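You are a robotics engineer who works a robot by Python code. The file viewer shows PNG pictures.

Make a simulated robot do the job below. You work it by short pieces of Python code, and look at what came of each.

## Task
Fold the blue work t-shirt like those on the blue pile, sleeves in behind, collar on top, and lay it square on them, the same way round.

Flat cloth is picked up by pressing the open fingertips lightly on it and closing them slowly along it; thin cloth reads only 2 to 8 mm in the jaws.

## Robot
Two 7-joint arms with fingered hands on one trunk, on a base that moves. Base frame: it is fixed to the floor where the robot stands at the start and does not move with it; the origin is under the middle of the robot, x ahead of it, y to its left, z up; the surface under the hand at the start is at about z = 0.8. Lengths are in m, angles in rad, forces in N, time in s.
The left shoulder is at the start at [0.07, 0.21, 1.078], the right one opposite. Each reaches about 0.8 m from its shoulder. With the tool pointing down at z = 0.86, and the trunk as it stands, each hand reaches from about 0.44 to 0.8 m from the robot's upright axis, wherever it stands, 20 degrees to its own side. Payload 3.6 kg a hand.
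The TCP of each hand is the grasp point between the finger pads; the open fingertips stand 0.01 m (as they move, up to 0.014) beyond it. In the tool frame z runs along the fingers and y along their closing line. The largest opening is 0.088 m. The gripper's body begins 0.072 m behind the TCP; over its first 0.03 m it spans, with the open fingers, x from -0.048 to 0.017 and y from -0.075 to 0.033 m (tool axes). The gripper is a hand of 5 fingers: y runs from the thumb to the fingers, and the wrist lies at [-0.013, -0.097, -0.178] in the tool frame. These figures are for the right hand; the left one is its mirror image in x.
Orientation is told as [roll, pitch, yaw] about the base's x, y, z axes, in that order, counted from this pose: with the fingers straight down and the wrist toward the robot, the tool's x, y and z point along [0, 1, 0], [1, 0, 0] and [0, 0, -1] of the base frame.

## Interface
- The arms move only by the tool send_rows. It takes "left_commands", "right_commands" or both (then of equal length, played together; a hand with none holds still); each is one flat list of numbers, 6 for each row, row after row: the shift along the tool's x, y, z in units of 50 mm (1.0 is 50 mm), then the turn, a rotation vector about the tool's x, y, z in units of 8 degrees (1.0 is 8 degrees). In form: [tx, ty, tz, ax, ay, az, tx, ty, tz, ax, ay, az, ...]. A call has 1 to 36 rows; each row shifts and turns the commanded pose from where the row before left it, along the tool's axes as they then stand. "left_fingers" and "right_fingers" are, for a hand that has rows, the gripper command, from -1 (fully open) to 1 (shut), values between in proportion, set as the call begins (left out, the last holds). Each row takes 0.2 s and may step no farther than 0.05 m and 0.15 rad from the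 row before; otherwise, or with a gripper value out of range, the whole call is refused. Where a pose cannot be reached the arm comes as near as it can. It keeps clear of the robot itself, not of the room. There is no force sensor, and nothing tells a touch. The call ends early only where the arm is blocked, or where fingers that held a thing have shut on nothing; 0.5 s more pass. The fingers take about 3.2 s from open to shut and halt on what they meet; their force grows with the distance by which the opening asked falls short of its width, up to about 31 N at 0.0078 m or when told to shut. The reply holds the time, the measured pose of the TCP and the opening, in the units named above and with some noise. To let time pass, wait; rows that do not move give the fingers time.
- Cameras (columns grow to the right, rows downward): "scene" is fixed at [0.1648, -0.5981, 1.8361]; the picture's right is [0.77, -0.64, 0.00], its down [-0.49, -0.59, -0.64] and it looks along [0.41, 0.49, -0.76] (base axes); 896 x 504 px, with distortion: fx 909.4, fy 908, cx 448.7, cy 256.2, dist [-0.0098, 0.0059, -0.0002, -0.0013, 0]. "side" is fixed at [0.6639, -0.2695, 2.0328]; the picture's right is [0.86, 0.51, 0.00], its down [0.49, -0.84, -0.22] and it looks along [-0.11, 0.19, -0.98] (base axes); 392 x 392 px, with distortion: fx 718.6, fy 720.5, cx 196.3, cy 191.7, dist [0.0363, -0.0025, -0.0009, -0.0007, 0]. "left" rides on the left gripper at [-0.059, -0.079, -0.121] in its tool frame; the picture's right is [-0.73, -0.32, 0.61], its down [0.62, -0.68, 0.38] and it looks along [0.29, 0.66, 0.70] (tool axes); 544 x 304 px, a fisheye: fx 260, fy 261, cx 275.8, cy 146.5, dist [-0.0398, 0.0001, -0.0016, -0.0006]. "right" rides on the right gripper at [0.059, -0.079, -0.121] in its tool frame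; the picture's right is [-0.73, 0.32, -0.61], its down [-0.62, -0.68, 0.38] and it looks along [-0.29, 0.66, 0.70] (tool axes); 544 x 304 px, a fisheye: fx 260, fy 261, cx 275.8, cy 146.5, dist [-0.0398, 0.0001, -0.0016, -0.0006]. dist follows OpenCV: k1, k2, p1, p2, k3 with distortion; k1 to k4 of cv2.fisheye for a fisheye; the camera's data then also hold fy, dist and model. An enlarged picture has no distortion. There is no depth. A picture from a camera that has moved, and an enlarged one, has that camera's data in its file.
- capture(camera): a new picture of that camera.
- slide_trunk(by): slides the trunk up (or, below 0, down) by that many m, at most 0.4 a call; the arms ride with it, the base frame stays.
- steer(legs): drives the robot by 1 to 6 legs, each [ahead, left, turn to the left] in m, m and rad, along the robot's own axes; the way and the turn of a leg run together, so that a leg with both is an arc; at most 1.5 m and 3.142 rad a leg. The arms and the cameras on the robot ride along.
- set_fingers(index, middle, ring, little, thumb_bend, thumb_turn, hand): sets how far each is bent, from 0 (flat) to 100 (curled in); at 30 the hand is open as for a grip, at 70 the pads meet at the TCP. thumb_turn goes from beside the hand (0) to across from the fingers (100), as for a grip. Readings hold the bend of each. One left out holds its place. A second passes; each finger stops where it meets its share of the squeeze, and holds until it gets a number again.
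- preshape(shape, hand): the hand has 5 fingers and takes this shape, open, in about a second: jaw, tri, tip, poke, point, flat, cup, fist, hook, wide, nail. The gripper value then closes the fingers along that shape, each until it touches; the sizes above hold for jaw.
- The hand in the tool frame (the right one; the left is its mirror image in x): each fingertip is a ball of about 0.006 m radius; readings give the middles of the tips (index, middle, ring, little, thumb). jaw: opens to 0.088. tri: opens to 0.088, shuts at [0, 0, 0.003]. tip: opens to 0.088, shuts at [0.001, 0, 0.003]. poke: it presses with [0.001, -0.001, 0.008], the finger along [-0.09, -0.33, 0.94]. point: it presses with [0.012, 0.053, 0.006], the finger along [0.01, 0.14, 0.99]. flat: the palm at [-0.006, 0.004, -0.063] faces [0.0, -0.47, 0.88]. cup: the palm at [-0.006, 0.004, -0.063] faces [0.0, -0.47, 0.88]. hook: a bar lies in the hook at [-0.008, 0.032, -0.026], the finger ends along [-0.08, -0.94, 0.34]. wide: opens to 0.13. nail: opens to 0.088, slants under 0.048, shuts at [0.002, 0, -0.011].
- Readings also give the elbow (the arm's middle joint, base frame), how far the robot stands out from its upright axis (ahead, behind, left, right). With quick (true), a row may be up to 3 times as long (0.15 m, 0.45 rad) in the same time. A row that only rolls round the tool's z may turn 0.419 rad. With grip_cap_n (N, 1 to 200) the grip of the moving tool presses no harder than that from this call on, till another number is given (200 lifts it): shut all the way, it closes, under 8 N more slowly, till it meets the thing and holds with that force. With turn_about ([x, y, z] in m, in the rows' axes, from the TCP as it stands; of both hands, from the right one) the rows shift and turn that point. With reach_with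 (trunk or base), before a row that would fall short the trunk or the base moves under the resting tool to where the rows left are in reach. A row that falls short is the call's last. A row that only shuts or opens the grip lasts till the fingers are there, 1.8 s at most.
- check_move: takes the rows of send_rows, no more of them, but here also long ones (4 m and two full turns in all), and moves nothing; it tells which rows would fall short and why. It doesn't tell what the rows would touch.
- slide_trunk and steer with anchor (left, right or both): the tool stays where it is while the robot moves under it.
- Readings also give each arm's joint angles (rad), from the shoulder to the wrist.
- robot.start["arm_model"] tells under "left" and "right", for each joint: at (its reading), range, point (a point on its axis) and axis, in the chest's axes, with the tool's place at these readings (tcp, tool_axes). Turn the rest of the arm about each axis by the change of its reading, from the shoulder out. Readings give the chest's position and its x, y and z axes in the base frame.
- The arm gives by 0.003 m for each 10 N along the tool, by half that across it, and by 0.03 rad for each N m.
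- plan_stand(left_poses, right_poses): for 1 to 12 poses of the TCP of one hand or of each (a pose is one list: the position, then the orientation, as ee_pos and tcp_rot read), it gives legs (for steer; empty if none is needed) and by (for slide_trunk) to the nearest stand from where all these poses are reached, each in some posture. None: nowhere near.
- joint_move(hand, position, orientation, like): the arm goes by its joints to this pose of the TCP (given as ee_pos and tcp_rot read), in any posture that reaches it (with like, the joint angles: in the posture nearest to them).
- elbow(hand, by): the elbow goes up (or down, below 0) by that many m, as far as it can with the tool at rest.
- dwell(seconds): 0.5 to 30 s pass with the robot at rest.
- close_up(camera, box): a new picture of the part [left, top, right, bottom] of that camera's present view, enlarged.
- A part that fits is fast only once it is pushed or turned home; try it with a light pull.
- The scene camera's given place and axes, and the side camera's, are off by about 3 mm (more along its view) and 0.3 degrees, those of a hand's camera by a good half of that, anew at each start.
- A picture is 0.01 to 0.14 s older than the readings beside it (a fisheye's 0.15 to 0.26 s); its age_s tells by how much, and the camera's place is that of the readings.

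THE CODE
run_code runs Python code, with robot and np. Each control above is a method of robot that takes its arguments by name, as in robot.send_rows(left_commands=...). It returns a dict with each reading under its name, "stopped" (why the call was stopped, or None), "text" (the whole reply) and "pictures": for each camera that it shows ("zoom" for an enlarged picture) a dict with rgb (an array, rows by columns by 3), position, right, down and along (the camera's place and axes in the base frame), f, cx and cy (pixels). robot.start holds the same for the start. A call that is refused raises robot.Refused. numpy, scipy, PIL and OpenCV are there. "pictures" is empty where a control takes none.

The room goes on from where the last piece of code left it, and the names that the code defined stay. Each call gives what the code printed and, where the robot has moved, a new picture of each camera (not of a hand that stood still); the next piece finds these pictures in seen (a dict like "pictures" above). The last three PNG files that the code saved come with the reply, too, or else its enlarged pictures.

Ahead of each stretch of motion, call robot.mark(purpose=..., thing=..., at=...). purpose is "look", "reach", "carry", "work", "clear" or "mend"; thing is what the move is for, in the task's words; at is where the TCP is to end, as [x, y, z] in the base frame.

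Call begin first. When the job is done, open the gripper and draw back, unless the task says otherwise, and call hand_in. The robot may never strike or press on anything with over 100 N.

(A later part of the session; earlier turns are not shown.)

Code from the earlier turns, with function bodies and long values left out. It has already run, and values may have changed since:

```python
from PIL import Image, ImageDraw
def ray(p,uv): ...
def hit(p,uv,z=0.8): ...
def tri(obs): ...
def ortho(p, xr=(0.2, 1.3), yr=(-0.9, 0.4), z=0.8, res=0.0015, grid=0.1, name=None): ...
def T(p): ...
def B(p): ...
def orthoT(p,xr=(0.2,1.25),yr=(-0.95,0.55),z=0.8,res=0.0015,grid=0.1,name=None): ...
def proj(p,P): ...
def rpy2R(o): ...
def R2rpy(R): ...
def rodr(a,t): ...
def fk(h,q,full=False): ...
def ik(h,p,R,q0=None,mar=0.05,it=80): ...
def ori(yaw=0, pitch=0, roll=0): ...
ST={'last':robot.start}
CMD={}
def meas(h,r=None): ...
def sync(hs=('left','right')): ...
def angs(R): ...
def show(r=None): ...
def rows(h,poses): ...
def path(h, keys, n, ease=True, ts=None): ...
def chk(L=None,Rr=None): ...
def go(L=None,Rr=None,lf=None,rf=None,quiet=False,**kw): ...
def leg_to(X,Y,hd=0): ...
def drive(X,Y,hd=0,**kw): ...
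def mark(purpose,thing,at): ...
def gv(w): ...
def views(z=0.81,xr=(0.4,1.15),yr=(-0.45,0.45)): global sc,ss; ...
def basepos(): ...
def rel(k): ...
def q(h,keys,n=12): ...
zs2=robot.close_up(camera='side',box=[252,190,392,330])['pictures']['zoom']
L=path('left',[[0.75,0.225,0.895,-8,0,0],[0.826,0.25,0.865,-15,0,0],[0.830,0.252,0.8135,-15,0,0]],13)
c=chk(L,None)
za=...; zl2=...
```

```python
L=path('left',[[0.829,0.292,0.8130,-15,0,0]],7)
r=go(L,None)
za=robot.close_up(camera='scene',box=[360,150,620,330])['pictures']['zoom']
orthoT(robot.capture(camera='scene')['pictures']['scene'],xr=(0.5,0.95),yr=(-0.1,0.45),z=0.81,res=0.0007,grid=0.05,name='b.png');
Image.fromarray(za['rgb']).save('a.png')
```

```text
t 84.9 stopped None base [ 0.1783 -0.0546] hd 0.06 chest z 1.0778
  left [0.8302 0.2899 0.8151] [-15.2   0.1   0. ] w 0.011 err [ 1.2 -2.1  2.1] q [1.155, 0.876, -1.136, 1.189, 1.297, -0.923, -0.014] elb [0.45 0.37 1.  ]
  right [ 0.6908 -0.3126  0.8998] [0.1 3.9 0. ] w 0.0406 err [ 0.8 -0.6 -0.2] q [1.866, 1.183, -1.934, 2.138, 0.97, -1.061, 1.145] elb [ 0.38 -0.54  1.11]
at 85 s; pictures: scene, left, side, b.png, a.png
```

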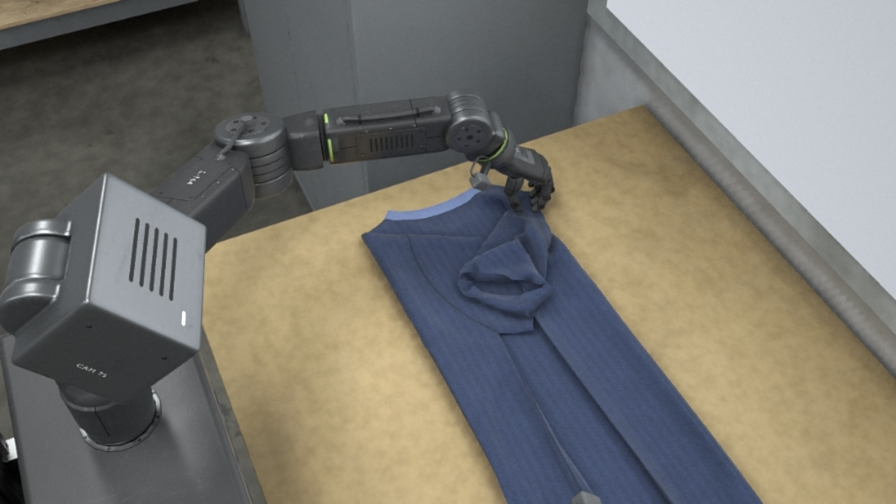

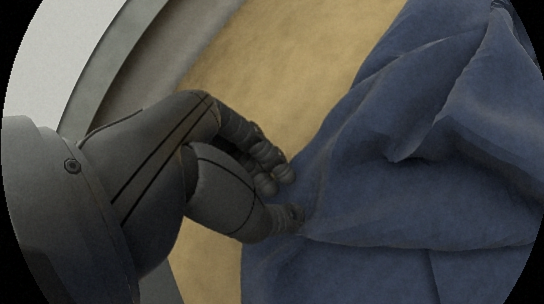

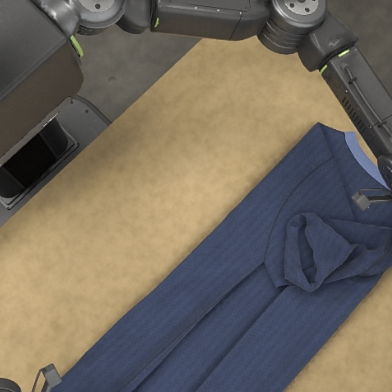

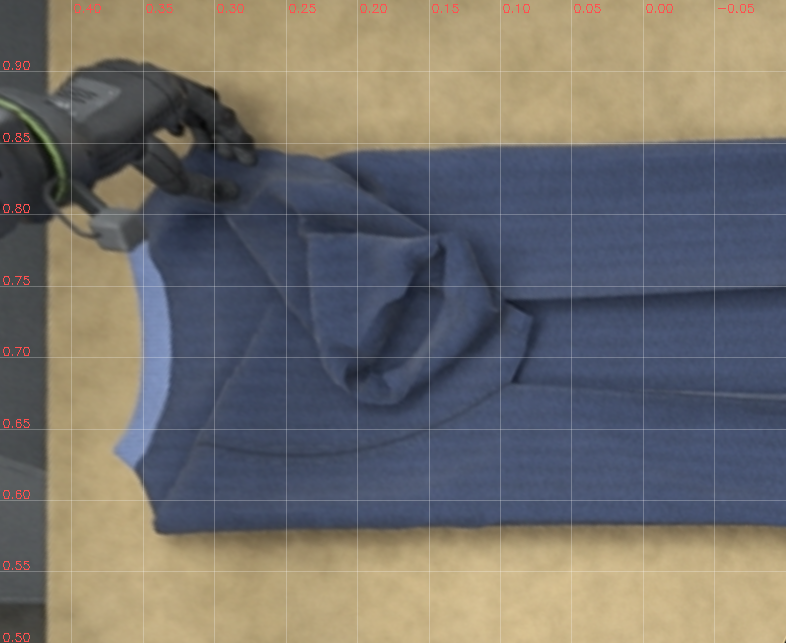

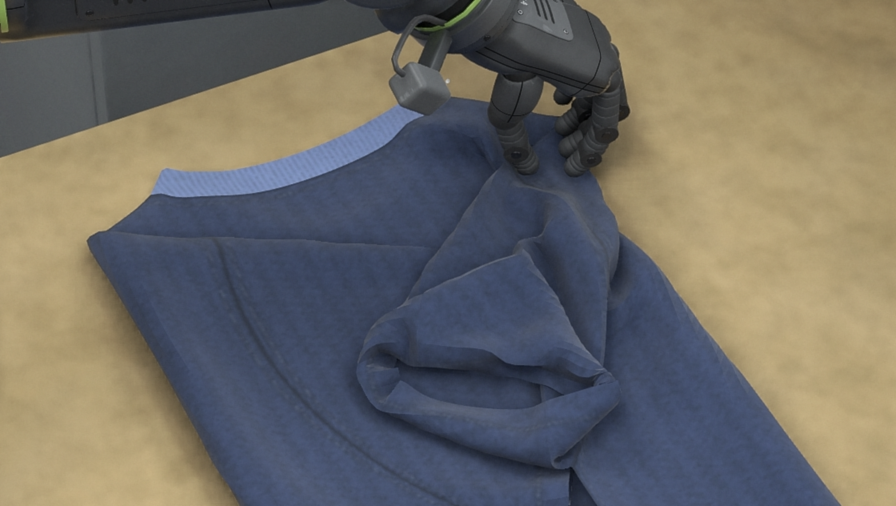

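```python
Rr=path('right',[[0.77,-0.19,0.89,10,0,0],[0.818,-0.07,0.85,15,0,0],[0.822,-0.06,0.8125,15,0,0]],13)
c=chk(None,Rr)
if 'every row' in c['text']:
    mark('mend','far fold of the blue work t-shirt, held down',[0.822,-0.06,0.813])
    r=go(None,Rr,rf=gv(0.015))
```

```text
every row is in reach
right fingertips at the last pose, as now bent (base frame): [[0.806, -0.264, 0.808], [0.806, -0.278, 0.809], [0.806, -0.292, 0.812], [0.808, -0.305, 0.822], [0.753, -0.269, 0.81]]
t 88.6 stopped None base [ 0.1783 -0.0546] hd 0.06 chest z 1.077
  left [0.8301 0.2925 0.8137] [-15.2   0.1   0. ] w 0.0081 err [1.1 0.5 0.7] q [1.154, 0.88, -1.134, 1.192, 1.297, -0.92, -0.016] elb [0.45 0.38 1.  ]
  right [ 0.8227 -0.0596  0.814 ] [14.7  0.1  0.1] w 0.0157 err [0.7 0.4 1.5] q [1.585, 0.253, -1.881, 1.253, 1.121, -0.848, 1.011] elb [ 0.55 -0.31  1.07]
at 89 s; pictures: scene, right, left, side
```

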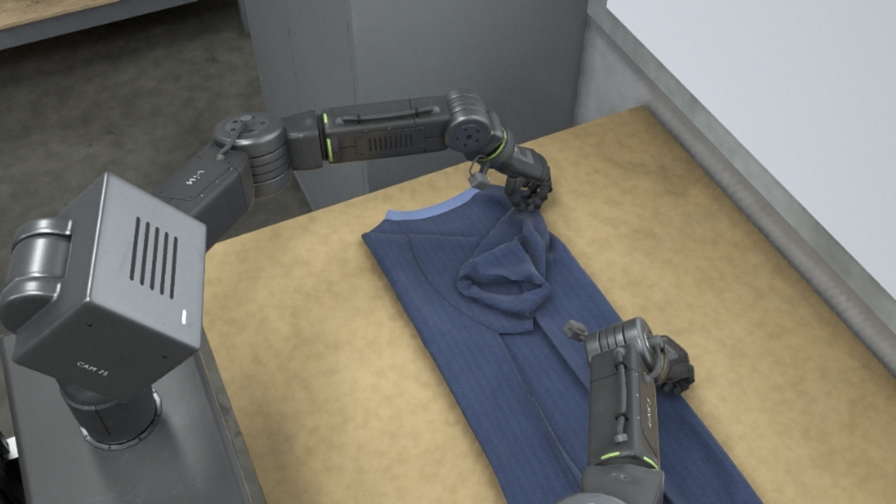

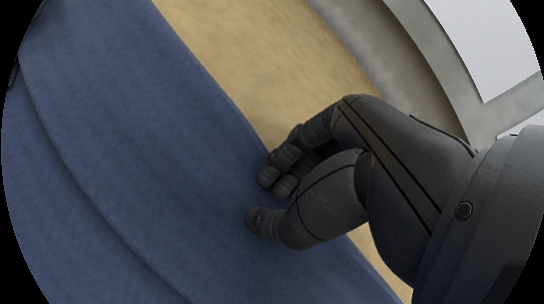

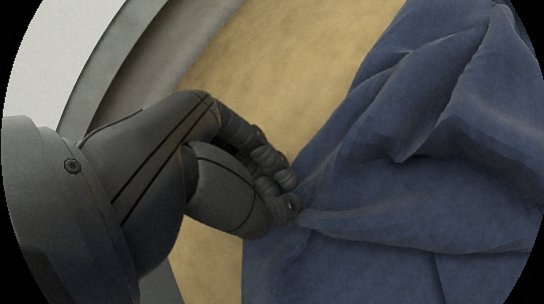

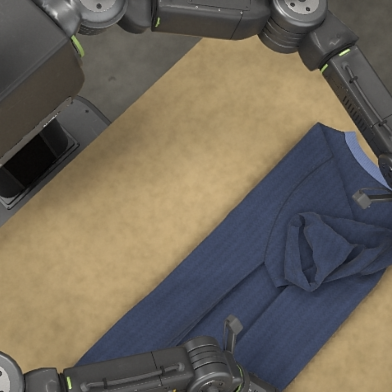

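```python
mark('mend','far shoulder of the blue work t-shirt',[0.83,0.317,0.812])
L=path('left',[[0.830,0.317,0.8115,-15,0,0]],6)
Rr=path('right',[[0.822,-0.06,0.8115,15,0,0]],2)+[None]*4; Rr=[x if x else Rr[1] for x in Rr]
r=go(L,Rr)
za=robot.close_up(camera='scene',box=[360,150,620,330])['pictures']['zoom']
orthoT(robot.capture(camera='scene')['pictures']['scene'],xr=(0.5,0.95),yr=(-0.1,0.45),z=0.81,res=0.0007,grid=0.05,name='b.png');
Image.fromarray(za['rgb']).save('a.png')
```

```text
t 90.3 stopped None base [ 0.1783 -0.0546] hd 0.06 chest z 1.077
  left [0.8311 0.3163 0.8128] [-15.2   0.2  -0.1] w 0.0081 err [ 1.1 -0.7  1.3] q [1.148, 0.885, -1.11, 1.117, 1.353, -0.92, -0.119] elb [0.45 0.38 1.  ]
  right [ 0.8226 -0.0594  0.814 ] [14.8  0.2  0.2] w 0.0168 err [0.6 0.6 2.5] q [1.583, 0.251, -1.881, 1.251, 1.119, -0.846, 1.011] elb [ 0.55 -0.31  1.07]
at 91 s; pictures: scene, left, side, b.png, a.png
```

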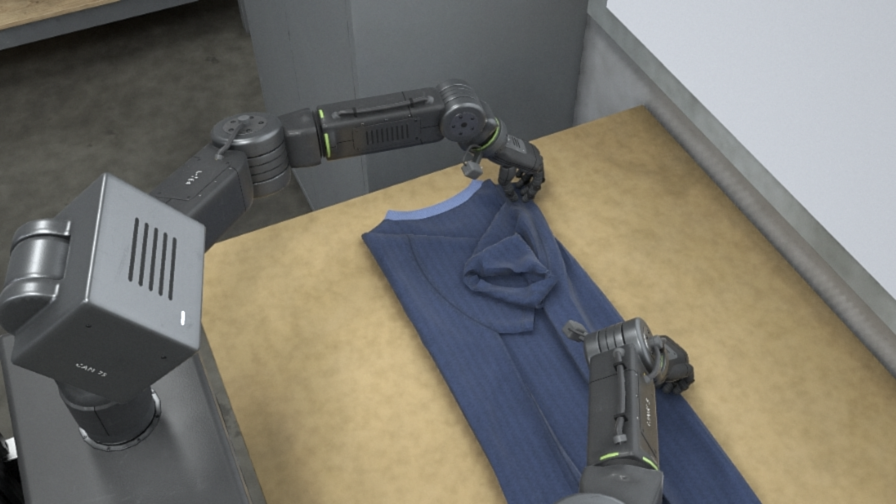

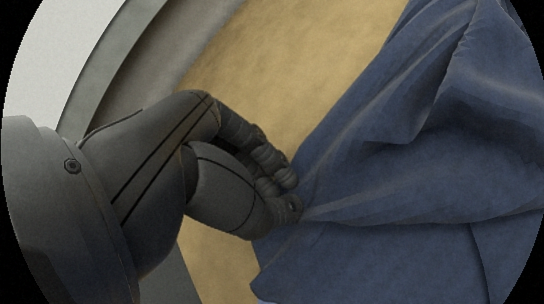

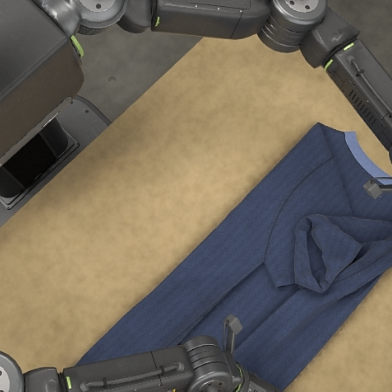

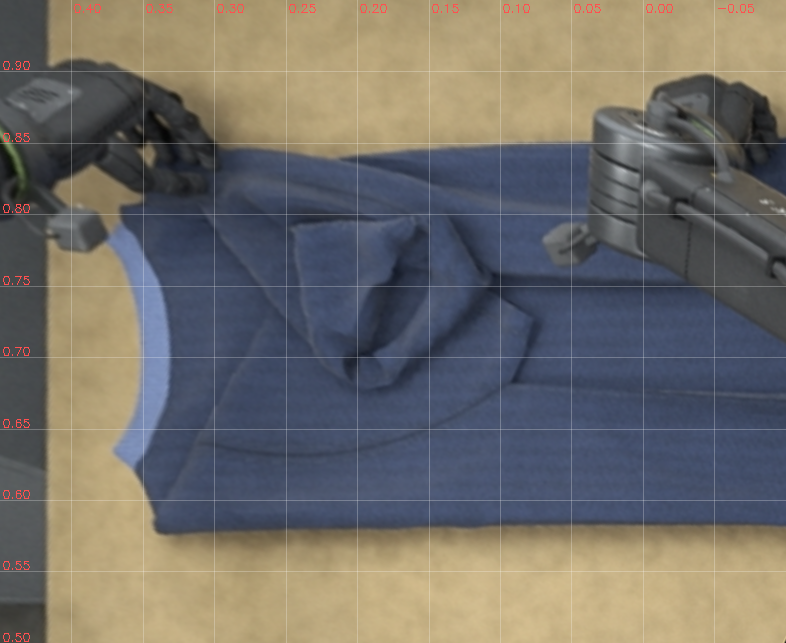

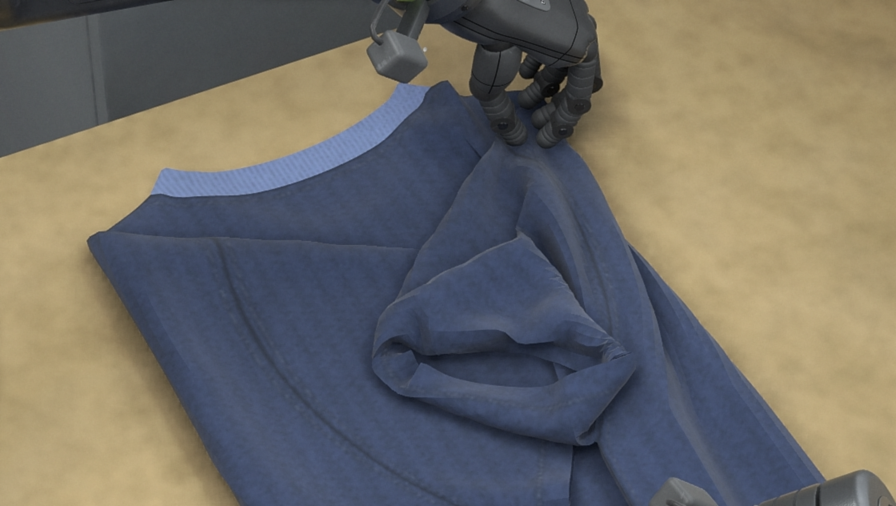

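```python
L0=path('left',[[0.83,0.314,0.83,-17,0,0],[0.828,0.25,0.872,-45,0,8],[0.828,0.18,0.862,-70,0,14],[0.826,0.176,0.826,-72,0,15]],15)
sv=CMD['left']; CMD['left']=L0[-1]
L2=path('left',[[0.73,0.162,0.825,-72,0,15],[0.632,0.152,0.824,-72,0,15]],15)
CMD['left']=sv
c=chk(L0+L2,None)
if 'every row' in c['text']:
    mark('mend','rumpled far sleeve',[0.632,0.152,0.824])
    r=go(L0+L2,None,lf=gv(0.062))
    za=robot.close_up(camera='scene',box=[360,150,620,350])['pictures']['zoom']
    zs2=robot.close_up(camera='side',box=[222,160,392,330])['pictures']['zoom']
```

```text
every row is in reach
left fingertips at the last pose, as now bent (base frame): [[0.647, -0.023, 0.819], [0.661, -0.022, 0.822], [0.673, -0.017, 0.829], [0.683, -0.019, 0.843], [0.65, -0.007, 0.821]]
t 98.0 stopped None base [ 0.1783 -0.0546] hd 0.06 chest z 1.0771
  left [0.6333 0.1527 0.8228] [-72.3  -0.   14.9] w 0.0621 err [ 1.3  0.7 -1.2] q [0.958, 1.225, -1.14, 2.126, 1.386, -0.86, -0.513] elb [0.36 0.44 1.01]
  right [ 0.823  -0.0586  0.8132] [14.8  0.1  0.2] w 0.0162 err [1.  1.4 1.7] q [1.581, 0.25, -1.881, 1.25, 1.121, -0.846, 1.009] elb [ 0.55 -0.31  1.07]
at 98 s; pictures: scene, left, side, 136_zoom.png, 137_zoom.png
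```

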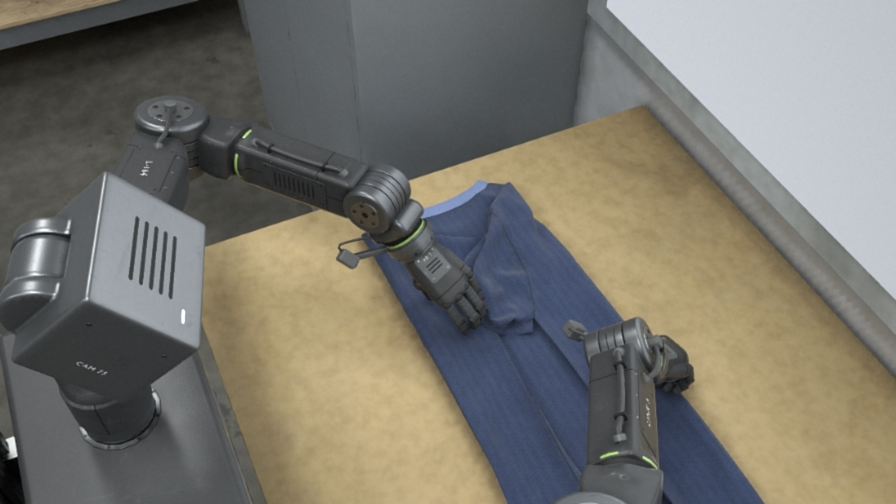

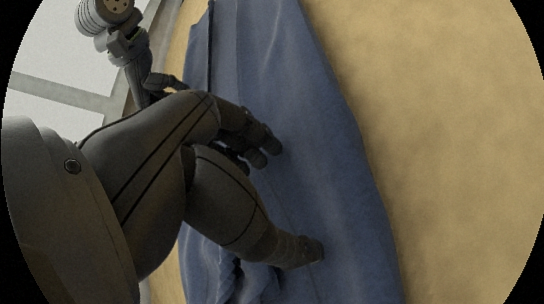

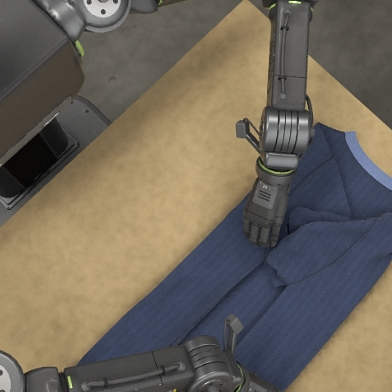

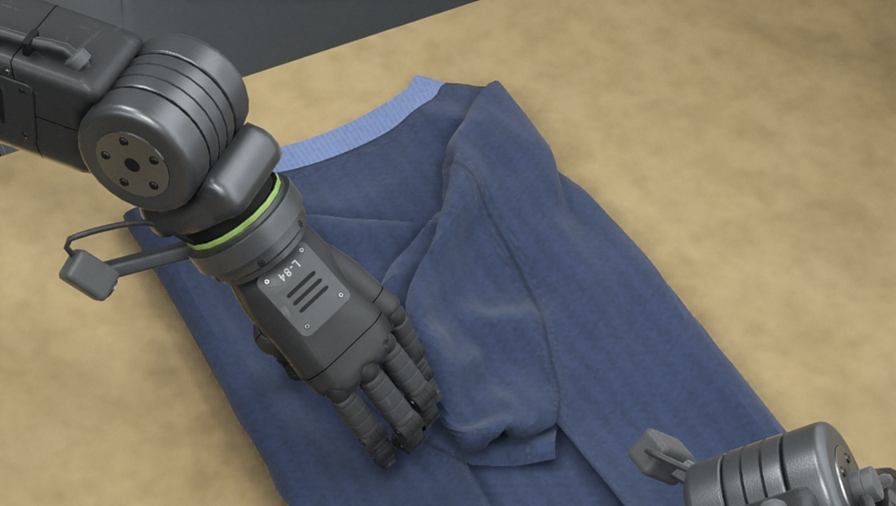

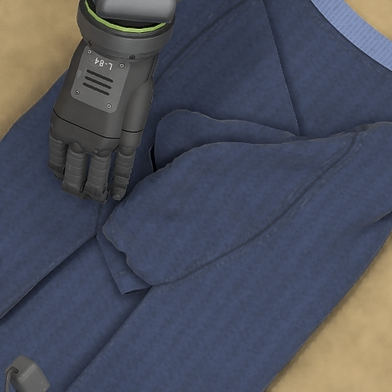

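```python
mark('clear','blue work t-shirt',[0.633,0.153,0.90])
r=robot.slide_trunk(by=0.08); ST['last']=r; sync(); show(r)
za=robot.close_up(camera='scene',box=[360,160,620,350])['pictures']['zoom']
Image.fromarray(za['rgb']).save('c.png')
views(xr=(0.45,1.0),yr=(-0.4,0.45))
```

```text
t 99.7 stopped None base [ 0.1783 -0.0546] hd 0.06 chest z 1.157
  left [0.6336 0.1529 0.9021] [-72.3  -0.   14.8] w 0.0621 err [0. 0. 0.] q [0.962, 1.227, -1.145, 2.128, 1.384, -0.857, -0.511] elb [0.36 0.44 1.09]
  right [ 0.8227 -0.0588  0.8897] [14.8 -0.1  0.1] w 0.0157 err [0. 0. 0.] q [1.585, 0.25, -1.897, 1.251, 1.124, -0.838, 1.016] elb [ 0.55 -0.31  1.15]
at 100 s; pictures: scene, right, left, side, c.png, a.png, b.png
```

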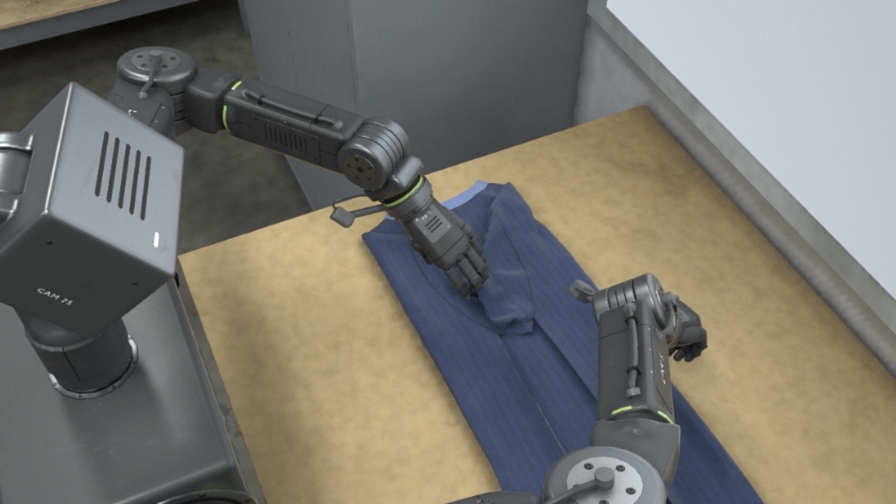

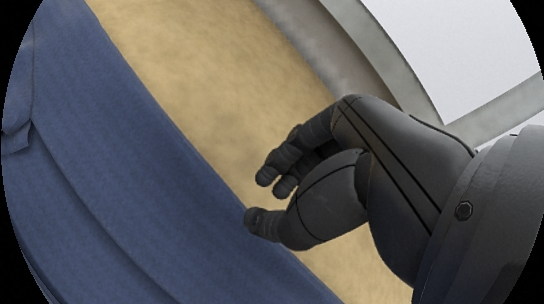

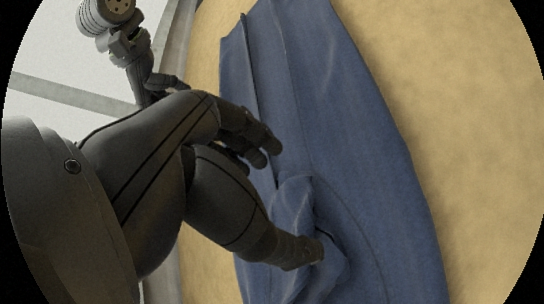

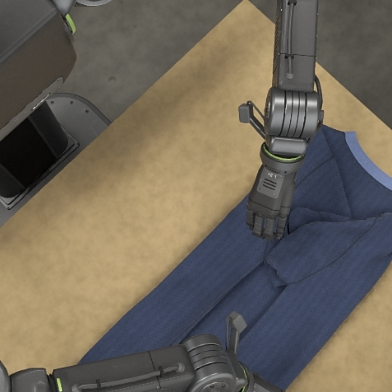

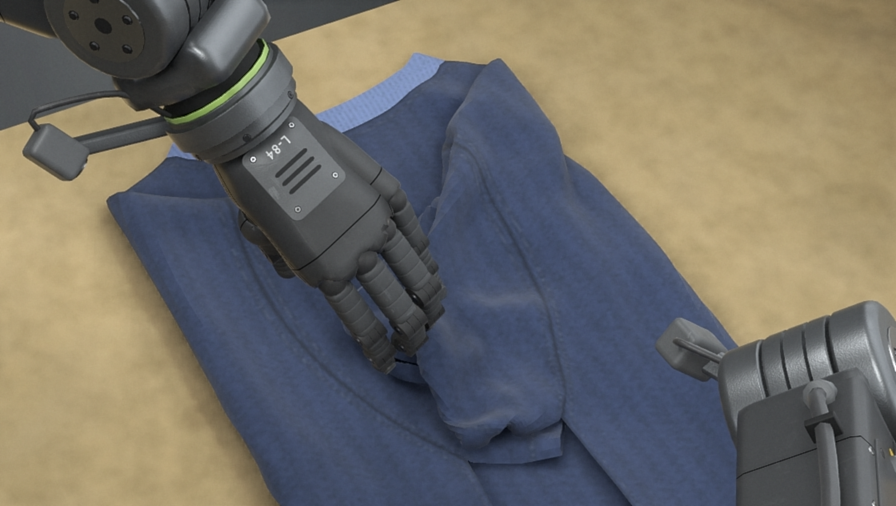

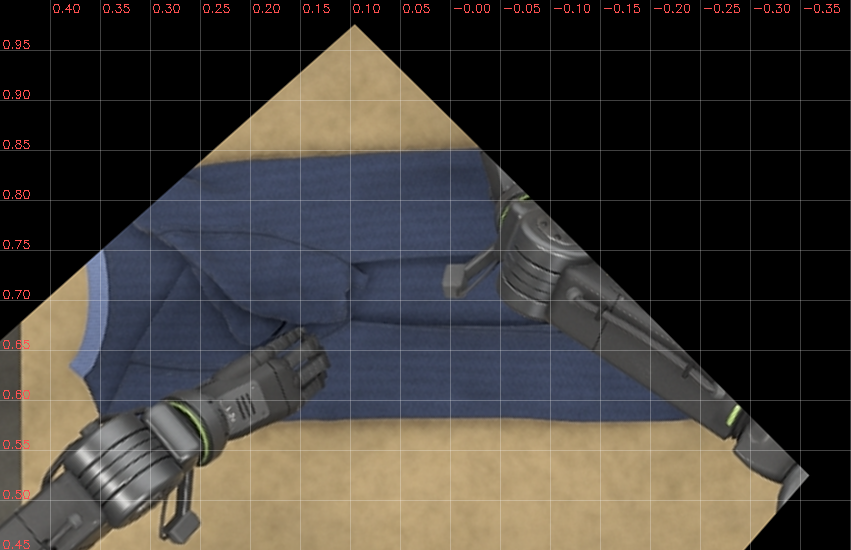

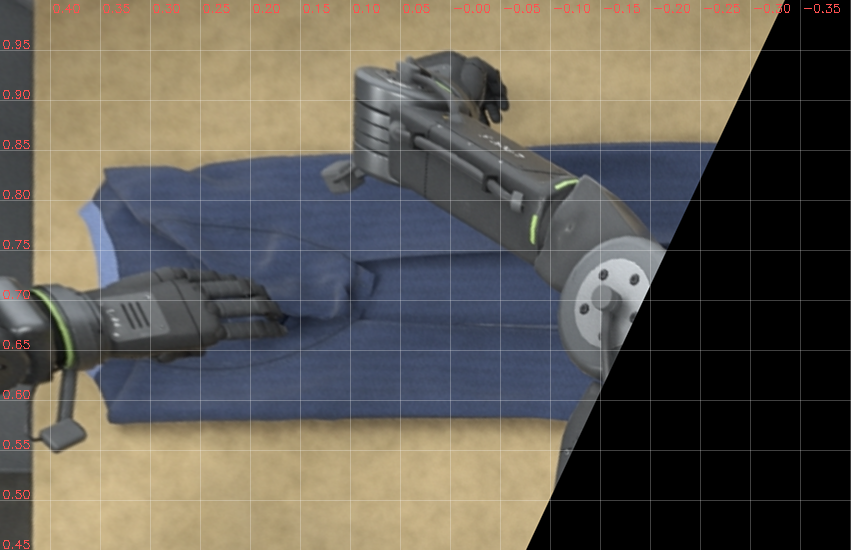

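```python
zl2=robot.close_up(camera='left',box=[230,160,400,304])['pictures']['zoom']
zl3=robot.close_up(camera='left',box=[205,0,365,130])['pictures']['zoom']
zr2=robot.close_up(camera='right',box=[5,60,120,200])['pictures']['zoom']
```

```text
at 100 s; pictures: 144_zoom.png, 145_zoom.png, 146_zoom.png
```

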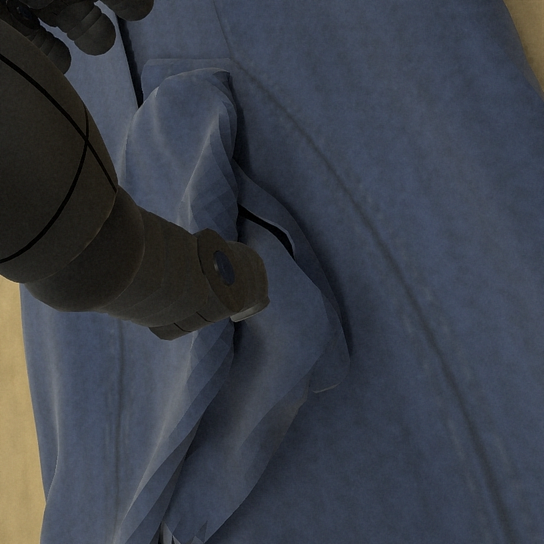

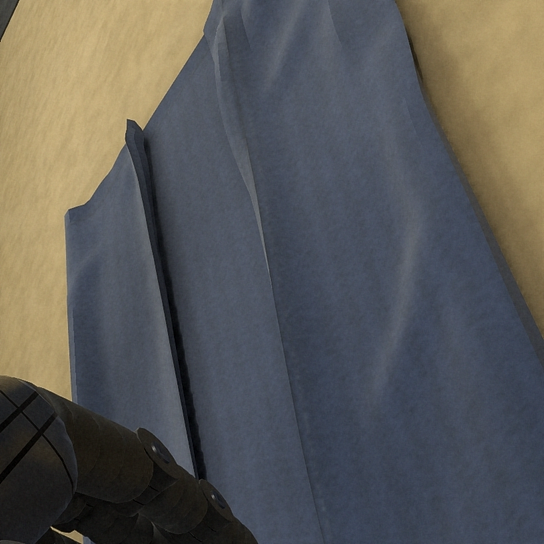

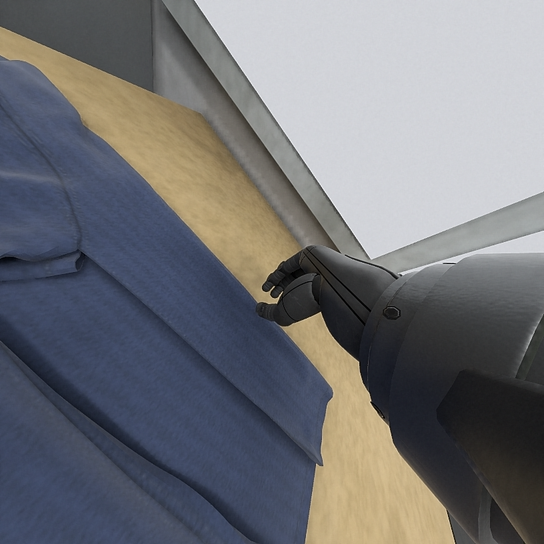

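```python
from scipy.ndimage import gaussian_filter
def heightmap(pics,xr,yr,zs_,res=0.001,win=7):
    best=[]
    for z in zs_:
        G=[]
        for p in pics:
            g=orthoT(p,xr=xr,yr=yr,z=z,res=res,grid=0).astype(float).mean(2); g=np.log(g+5)
            g=gaussian_filter(g,0.8)-gaussian_filter(g,5); G.append(g)
        a,b=G[:2]
        best.append(gaussian_filter(a*b,win)/np.sqrt(gaussian_filter(a*a,win)*gaussian_filter(b*b,win)+1e-12))
    S=np.array(best); return np.array(zs_)[S.argmax(0)],S.max(0)
zs2=robot.close_up(camera='side',box=[252,180,392,320])['pictures']['zoom']
za=robot.close_up(camera='scene',box=[440,200,600,350])['pictures']['zoom']
H,S=heightmap([zs2,za],(0.66,0.86),(0.05,0.30),np.arange(0.795,0.86,0.002))
np.set_printoptions(linewidth=200)
print(np.where(S>0.4,(H-0.8)*1000,-1)[5::15,5::15].round().astype(int))
orthoT(zs2,xr=(0.6,0.9),yr=(0.03,0.36),z=0.82,res=0.0005,grid=0.02,name='a.png');
```

```text
[[-1 -1 -1 -1 -1 -1  5  5  7  5 -1 -1 -1 -1 -1 -1 -1]
 [49 59 -1 -1 -1  5  5  7  7  5 -1 -1 -1 -1 -1 -1 -1]
 [51 57 59 -1 -1 -1 -3 -5 -5 -1 -1 -1 -1 -1 -1 -1 -1]
 [45 49 55 59 33 -1 -5 -5 21 21 21 -1 -1 -1 -1 -1 -1]
 [37 43 47 53 31 25 25 23 23 49 51 49 -1 -1 -1 -1 -1]
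 [33 35 33 33 27 25 23 21 21 51 19 49 43 41 -1 -1 -1]
 [-1 -1 -1 35 27 25 21 19 21 27 27 -1 15 39  9 -1 -1]
 [-1 -1 -1 -1 -1 -1 15 17 -1 -1 27 31 29 -1 11 11 13]
 [35 41 -1 -1 -1 -1 -1 -1 -1 -1 -1 -1 -1 -1 47 11 11]
 [-1 -1 -1 -1 -1 -1 -1 -1 -1 -1 -1 -1 11 -1 -3 -1 11]
 [-1 -1 -1 -1 -1 -1 -1 -1 -1 -1 -1 -1  9  5 -3  7  9]
 [15 -1 -1 -1 -1 -1 -1 -1 -1 -1 29 27 17 -1 -5 -1  5]
 [15 15 -1 -1 -1 -1 -1 -1 -1 -1 27 25 17 -1 59 -5 -1]]
at 100 s; pictures: a.png
```

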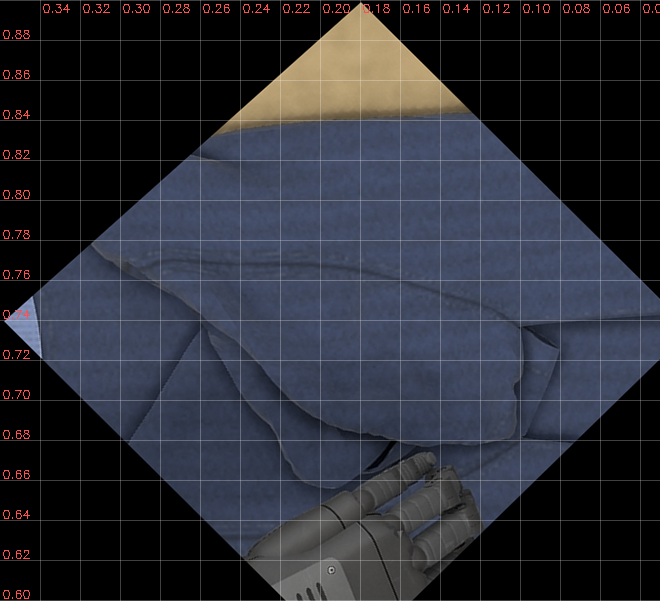

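```python
C0=np.array([0.717,0.035]); C1=np.array([0.655,0.0]); ANG=88.7
def turnpath(p0,yaw0,z,n):
    out=[]
    for i in range(1,n+1):
        u=i/n; u=0.5*u+0.5*(0.5-0.5*np.cos(np.pi*u)); a=np.radians(ANG*u)
        p=C0+(C1-C0)*u+np.array([[np.cos(a),-np.sin(a)],[np.sin(a),np.cos(a)]])@(np.array(p0)-C0)
        out.append((np.r_[p,z],ori(yaw0+ANG*u)))
    return out
La=path('left',[[0.74,0.135,0.89,-78,0,7],[0.797,0.125,0.85,-80,0,0],[0.80,0.125,0.8115,-80,0,0]],12)
Ra=path('right',[[0.70,-0.11,0.88,-10,0,0],[0.638,-0.13,0.85,-24,0,0],[0.635,-0.13,0.8115,-25,0,0]],12)
Lb=turnpath((0.80,0.125),-80,0.8115,24); Rb=turnpath((0.635,-0.13),-25,0.8115,24)
c=chk(La+Lb,Ra+Rb); print(Lb[-1][0],Rb[-1][0])
```

```text
every row is in reach
left fingertips at the last pose, as now bent (base frame): [[0.606, -0.072, 0.808], [0.608, -0.058, 0.808], [0.609, -0.044, 0.812], [0.609, -0.032, 0.823], [0.532, -0.059, 0.81]]
right fingertips at the last pose, as now bent (base frame): [[0.774, -0.281, 0.809], [0.785, -0.291, 0.81], [0.796, -0.299, 0.813], [0.807, -0.306, 0.823], [0.76, -0.305, 0.811]]
[0.56690621 0.0850205  0.8115    ] [ 0.81809717 -0.0857223   0.8115    ]
at 100 s; pictures: scene, side
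```

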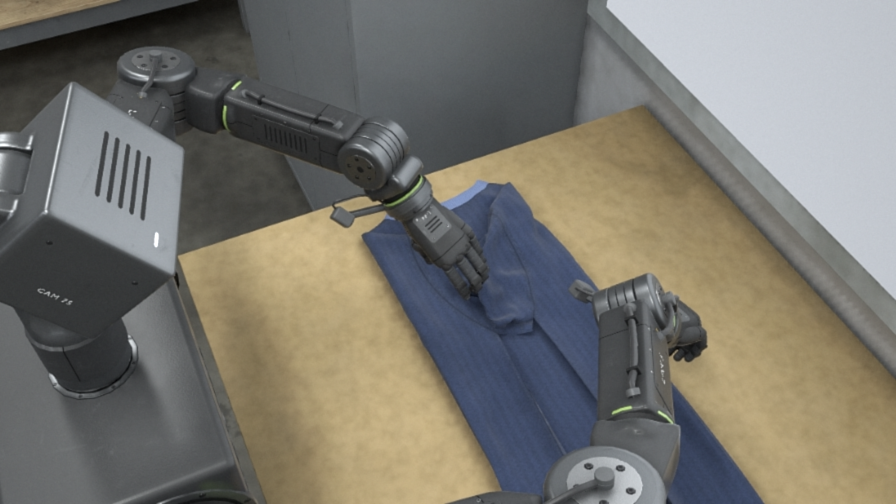

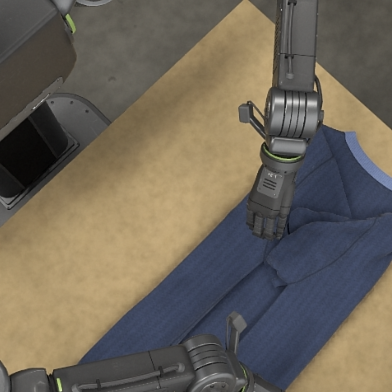

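```python
mark('reach','side flaps of the blue work t-shirt',[0.80,0.125,0.812])
r=go(La,Ra,lf=gv(0.04),rf=gv(0.04))
mark('work','blue work t-shirt, turned collar toward me',[0.567,0.085,0.812])
r=go(Lb[:9],Rb[:9])
```

```text
t 102.7 stopped None base [ 0.1783 -0.0546] hd 0.06 chest z 1.1585
  left [0.801  0.1248 0.8135] [-79.8   0.1   0.4] w 0.0397 err [ 1.  -0.2  2. ] q [1.115, 0.466, -1.129, 0.787, 1.752, -1.196, -1.299] elb [0.51 0.27 1.04]
  right [ 0.6351 -0.1313  0.8139] [-24.6   0.1  -0.3] w 0.0397 err [ 0.1 -1.3  2.4] q [1.747, 0.236, -2.347, 1.993, 0.874, -1.288, 2.454] elb [ 0.55 -0.32  1.19]
t 105.4 stopped None base [ 0.1783 -0.0546] hd 0.06 chest z 1.1565
  left [0.7227 0.1423 0.8137] [-49.4   0.3   0.2] w 0.0406 err [ 0.6 -0.3  2.2] q [0.955, 0.908, -1.227, 1.616, 1.354, -0.794, -0.271] elb [0.42 0.38 1.04]
  right [ 0.7089 -0.1623  0.8137] [ 5.4  0.1 -0.2] w 0.0406 err [ 0.6 -1.5  2.2] q [1.665, 0.543, -2.243, 1.845, 0.649, -0.883, 1.73] elb [ 0.52 -0.4   1.16]
at 105 s; pictures: scene, right, left, side
```

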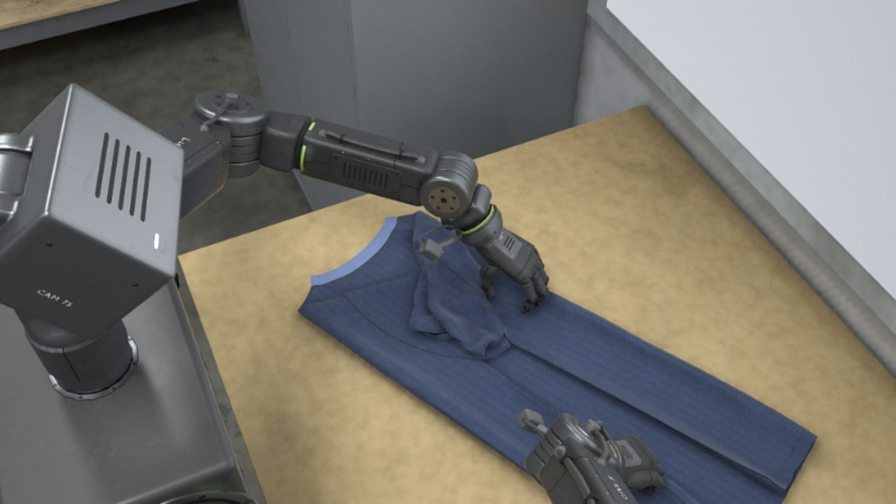

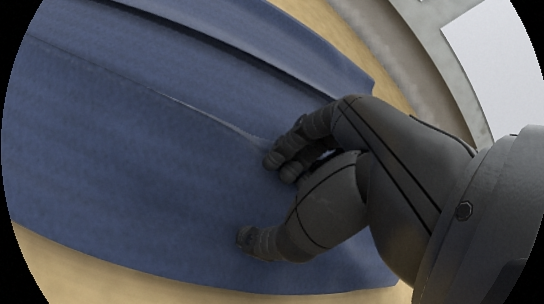

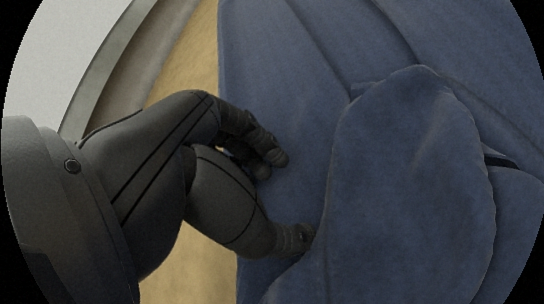

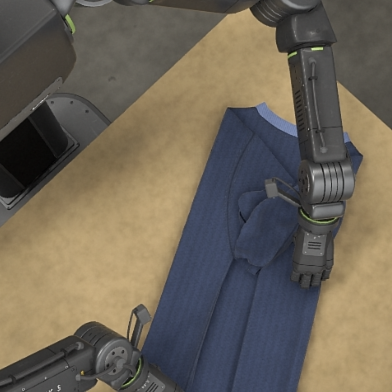

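```python
r=go(Lb[9:],Rb[9:])
views(xr=(0.25,1.1),yr=(-0.3,0.3))
```

```text
t 109.1 stopped None base [ 0.1783 -0.0546] hd 0.06 chest z 1.1572
  left [0.568  0.0855 0.8136] [8.9 0.3 0.2] w 0.0394 err [1.1 0.5 2.1] q [1.553, 0.7, -2.25, 2.346, 0.426, -1.412, 2.128] elb [0.49 0.34 1.14]
  right [ 0.8184 -0.0869  0.8135] [63.7  0.3  0.1] w 0.0403 err [ 0.4 -1.2  2. ] q [1.337, 0.262, -1.73, 0.852, 1.995, -0.719, -0.759] elb [ 0.54 -0.32  1.08]
at 109 s; pictures: scene, right, left, side, a.png, b.png
```

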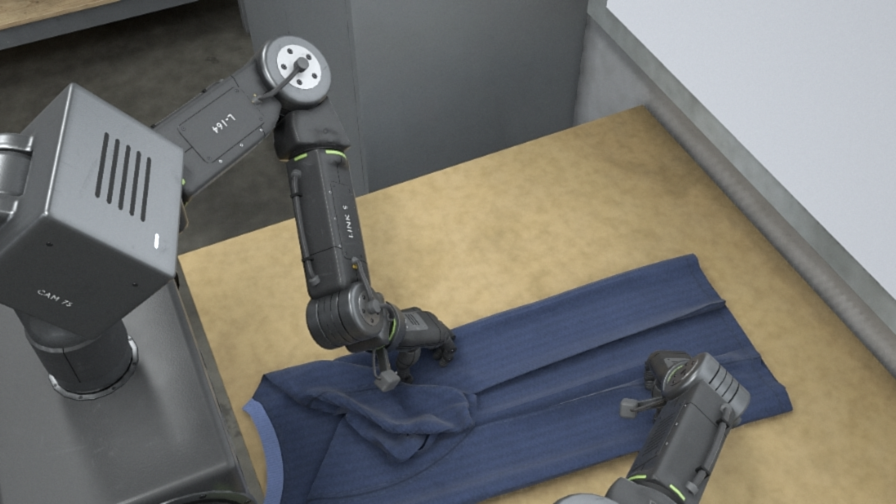

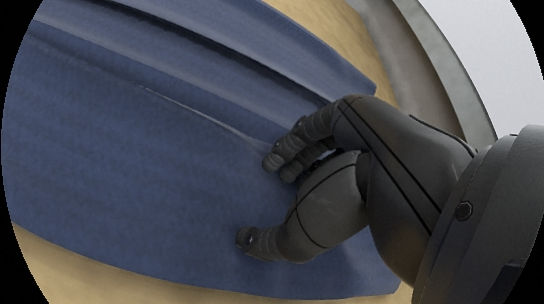

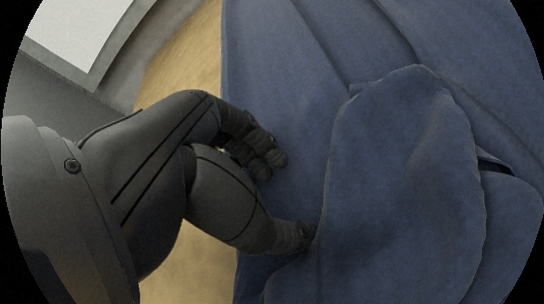

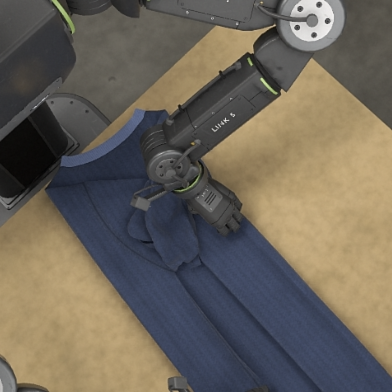

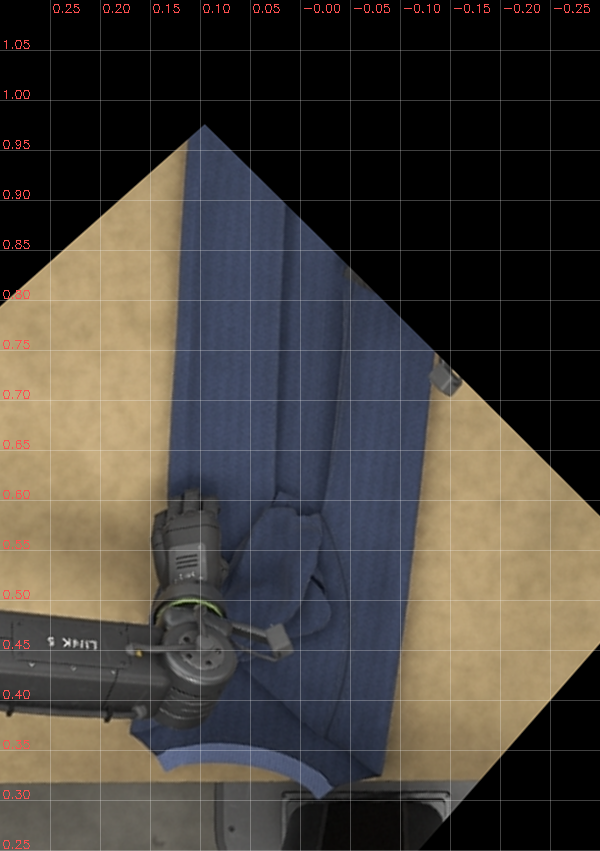

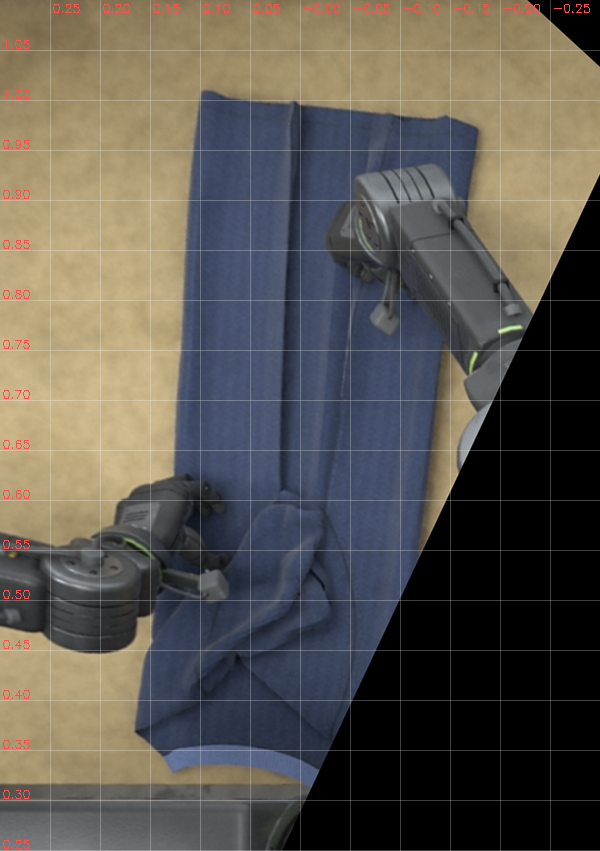

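```python
p=CMD['left'][0]
L=path('left',[[p[0]+0.001,p[1]+0.02,0.8118,6,0,0]],5)
c=chk(L,None)
mark('mend','left side of the blue work t-shirt',[p[0],p[1]+0.02,0.812])
r=go(L,None)
views(xr=(0.25,1.1),yr=(-0.3,0.3))
```

```text
every row is in reach
left fingertips at the last pose, as now bent (base frame): [[0.6, -0.053, 0.809], [0.602, -0.039, 0.809], [0.606, -0.025, 0.813], [0.609, -0.013, 0.823], [0.549, -0.041, 0.809]]
t 110.9 stopped None base [ 0.1783 -0.0546] hd 0.06 chest z 1.1573
  left [0.5685 0.1047 0.8138] [6.4 0.4 0.3] w 0.0394 err [ 0.6 -0.3  2. ] q [1.58, 0.785, -2.29, 2.363, 0.374, -1.34, 2.059] elb [0.48 0.36 1.14]
  right [ 0.8182 -0.0866  0.8137] [63.7  0.4  0.1] w 0.0383 err [ 0.1 -0.8  2.2] q [1.337, 0.26, -1.728, 0.852, 1.995, -0.719, -0.761] elb [ 0.54 -0.32  1.08]
at 111 s; pictures: scene, left, side, a.png, b.png
```

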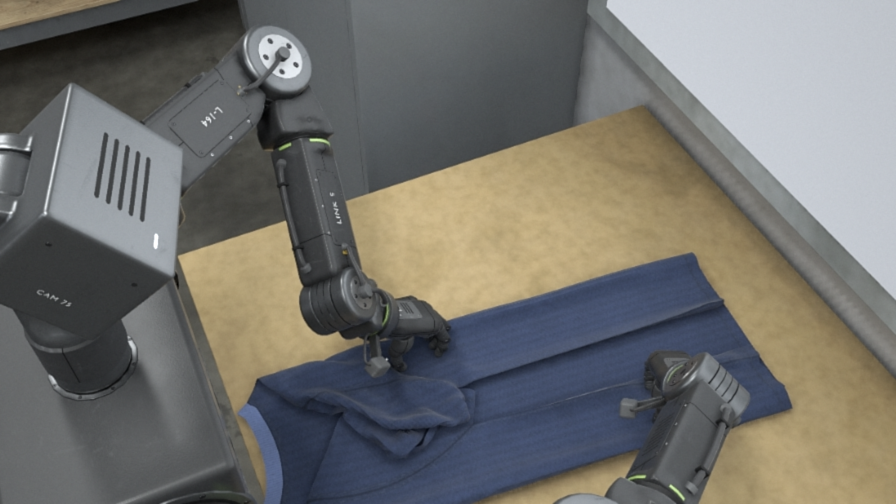

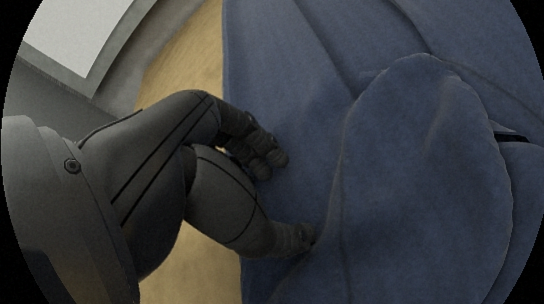

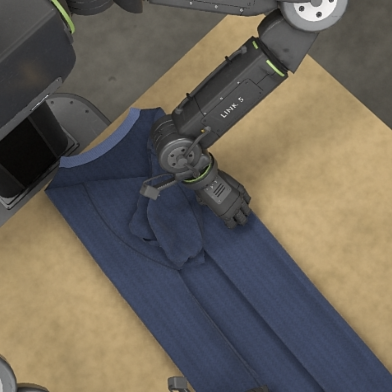

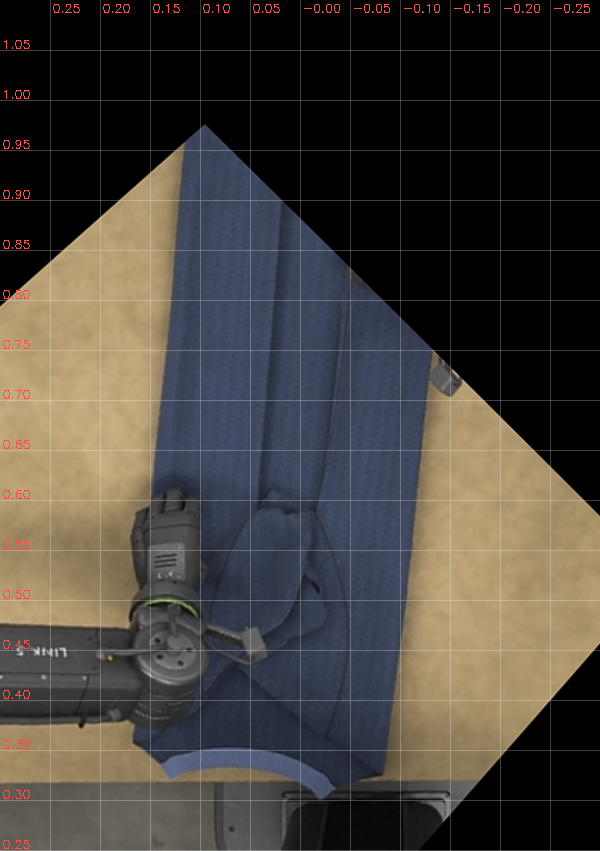

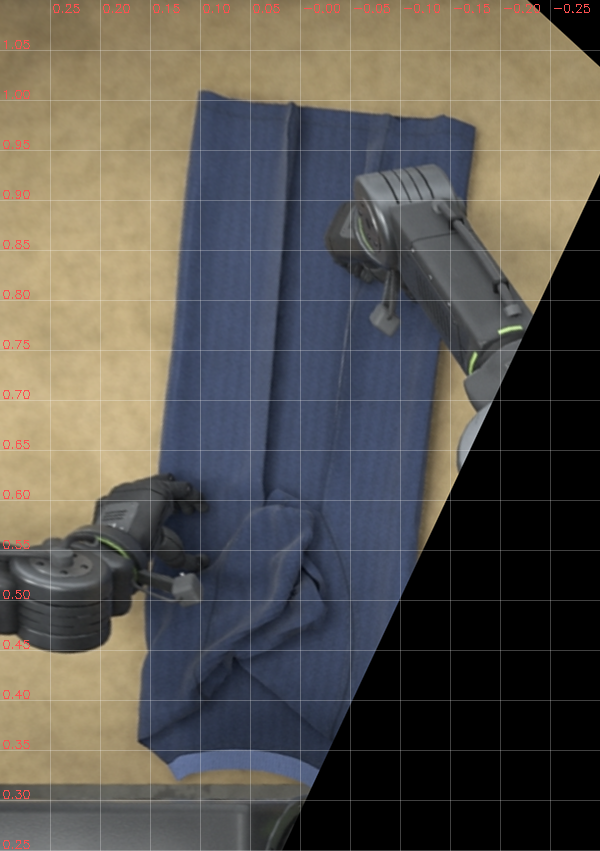

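```python
SO=np.array([0.342,0.04]); SH=-6.6
def S(s,t,z,yaw=0,pitch=0,roll=0):
    a=np.radians(SH); return [SO[0]+s*np.cos(a)-t*np.sin(a),SO[1]+s*np.sin(a)+t*np.cos(a),z,SH+yaw,pitch,roll]
def toS(p):
    a=np.radians(SH); d=np.asarray(p)[...,:2]-SO; return np.stack([d[...,0]*np.cos(a)+d[...,1]*np.sin(a),-d[...,0]*np.sin(a)+d[...,1]*np.cos(a)],-1)
pl=CMD['left'][0]; pr=CMD['right'][0]
L=path('left',[[pl[0]+0.004,pl[1],0.84,6,0,0],[0.68,0.085,0.885,3,0,0],rel([0.69,0.108,0.875,0,0,0])],13)
Rr=path('right',[[pr[0],pr[1],0.84,62,0,0],[0.835,-0.125,0.875,35,0,0],rel([0.69,-0.108,0.875,0,0,0])],13,ts=[0.2,0.6,1])
c=chk(L,Rr)
if 'every row' in c['text']:
    mark('reach','hem corners of the blue work t-shirt',S(0.623,0.108,0.812)[:3])
    r=go(L,Rr)
    k=S(-0.085,0,0); r=drive(k[0],k[1],SH)
```

```text
every row is in reach
left fingertips at the last pose, as now bent (base frame): [[0.877, -0.182, 0.872], [0.881, -0.168, 0.872], [0.885, -0.155, 0.876], [0.889, -0.143, 0.886], [0.827, -0.163, 0.873]]
right fingertips at the last pose, as now bent (base frame): [[0.825, -0.383, 0.872], [0.821, -0.398, 0.873], [0.818, -0.41, 0.876], [0.816, -0.422, 0.886], [0.773, -0.375, 0.873]]
t 114.8 stopped None base [ 0.1783 -0.0546] hd 0.06 chest z 1.1581
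  left [0.869  0.0537 0.8763] [ 0.2  0.1 -0. ] w 0.0394 err [0.7 0.2 1.3] q [1.623, 0.314, -2.056, 1.11, 1.216, -0.766, 1.1] elb [0.55 0.23 1.16]
  right [ 0.8695 -0.1635  0.8756] [ 0.1 -0.1 -0. ] w 0.0397 err [ 1.1 -0.9  0.6] q [1.653, 0.298, -2.122, 1.105, 1.271, -0.73, 1.1] elb [ 0.55 -0.33  1.17]
t 116.8 stopped None base [0.2519 0.0503] hd -6.42 chest z 1.1581
  left [0.9537 0.0804 0.8765] [-6.2  0.1  0. ] w 0.0394 err [0. 0. 0.] q [1.625, 0.316, -2.058, 1.115, 1.213, -0.766, 1.103] elb [0.65 0.29 1.16]
  right [ 0.9303 -0.136   0.8764] [-6.2 -0.1  0. ] w 0.0397 err [0. 0. 0.] q [1.655, 0.3, -2.122, 1.107, 1.271, -0.73, 1.1] elb [ 0.59 -0.27  1.17]
at 117 s; pictures: scene, right, left, side
```

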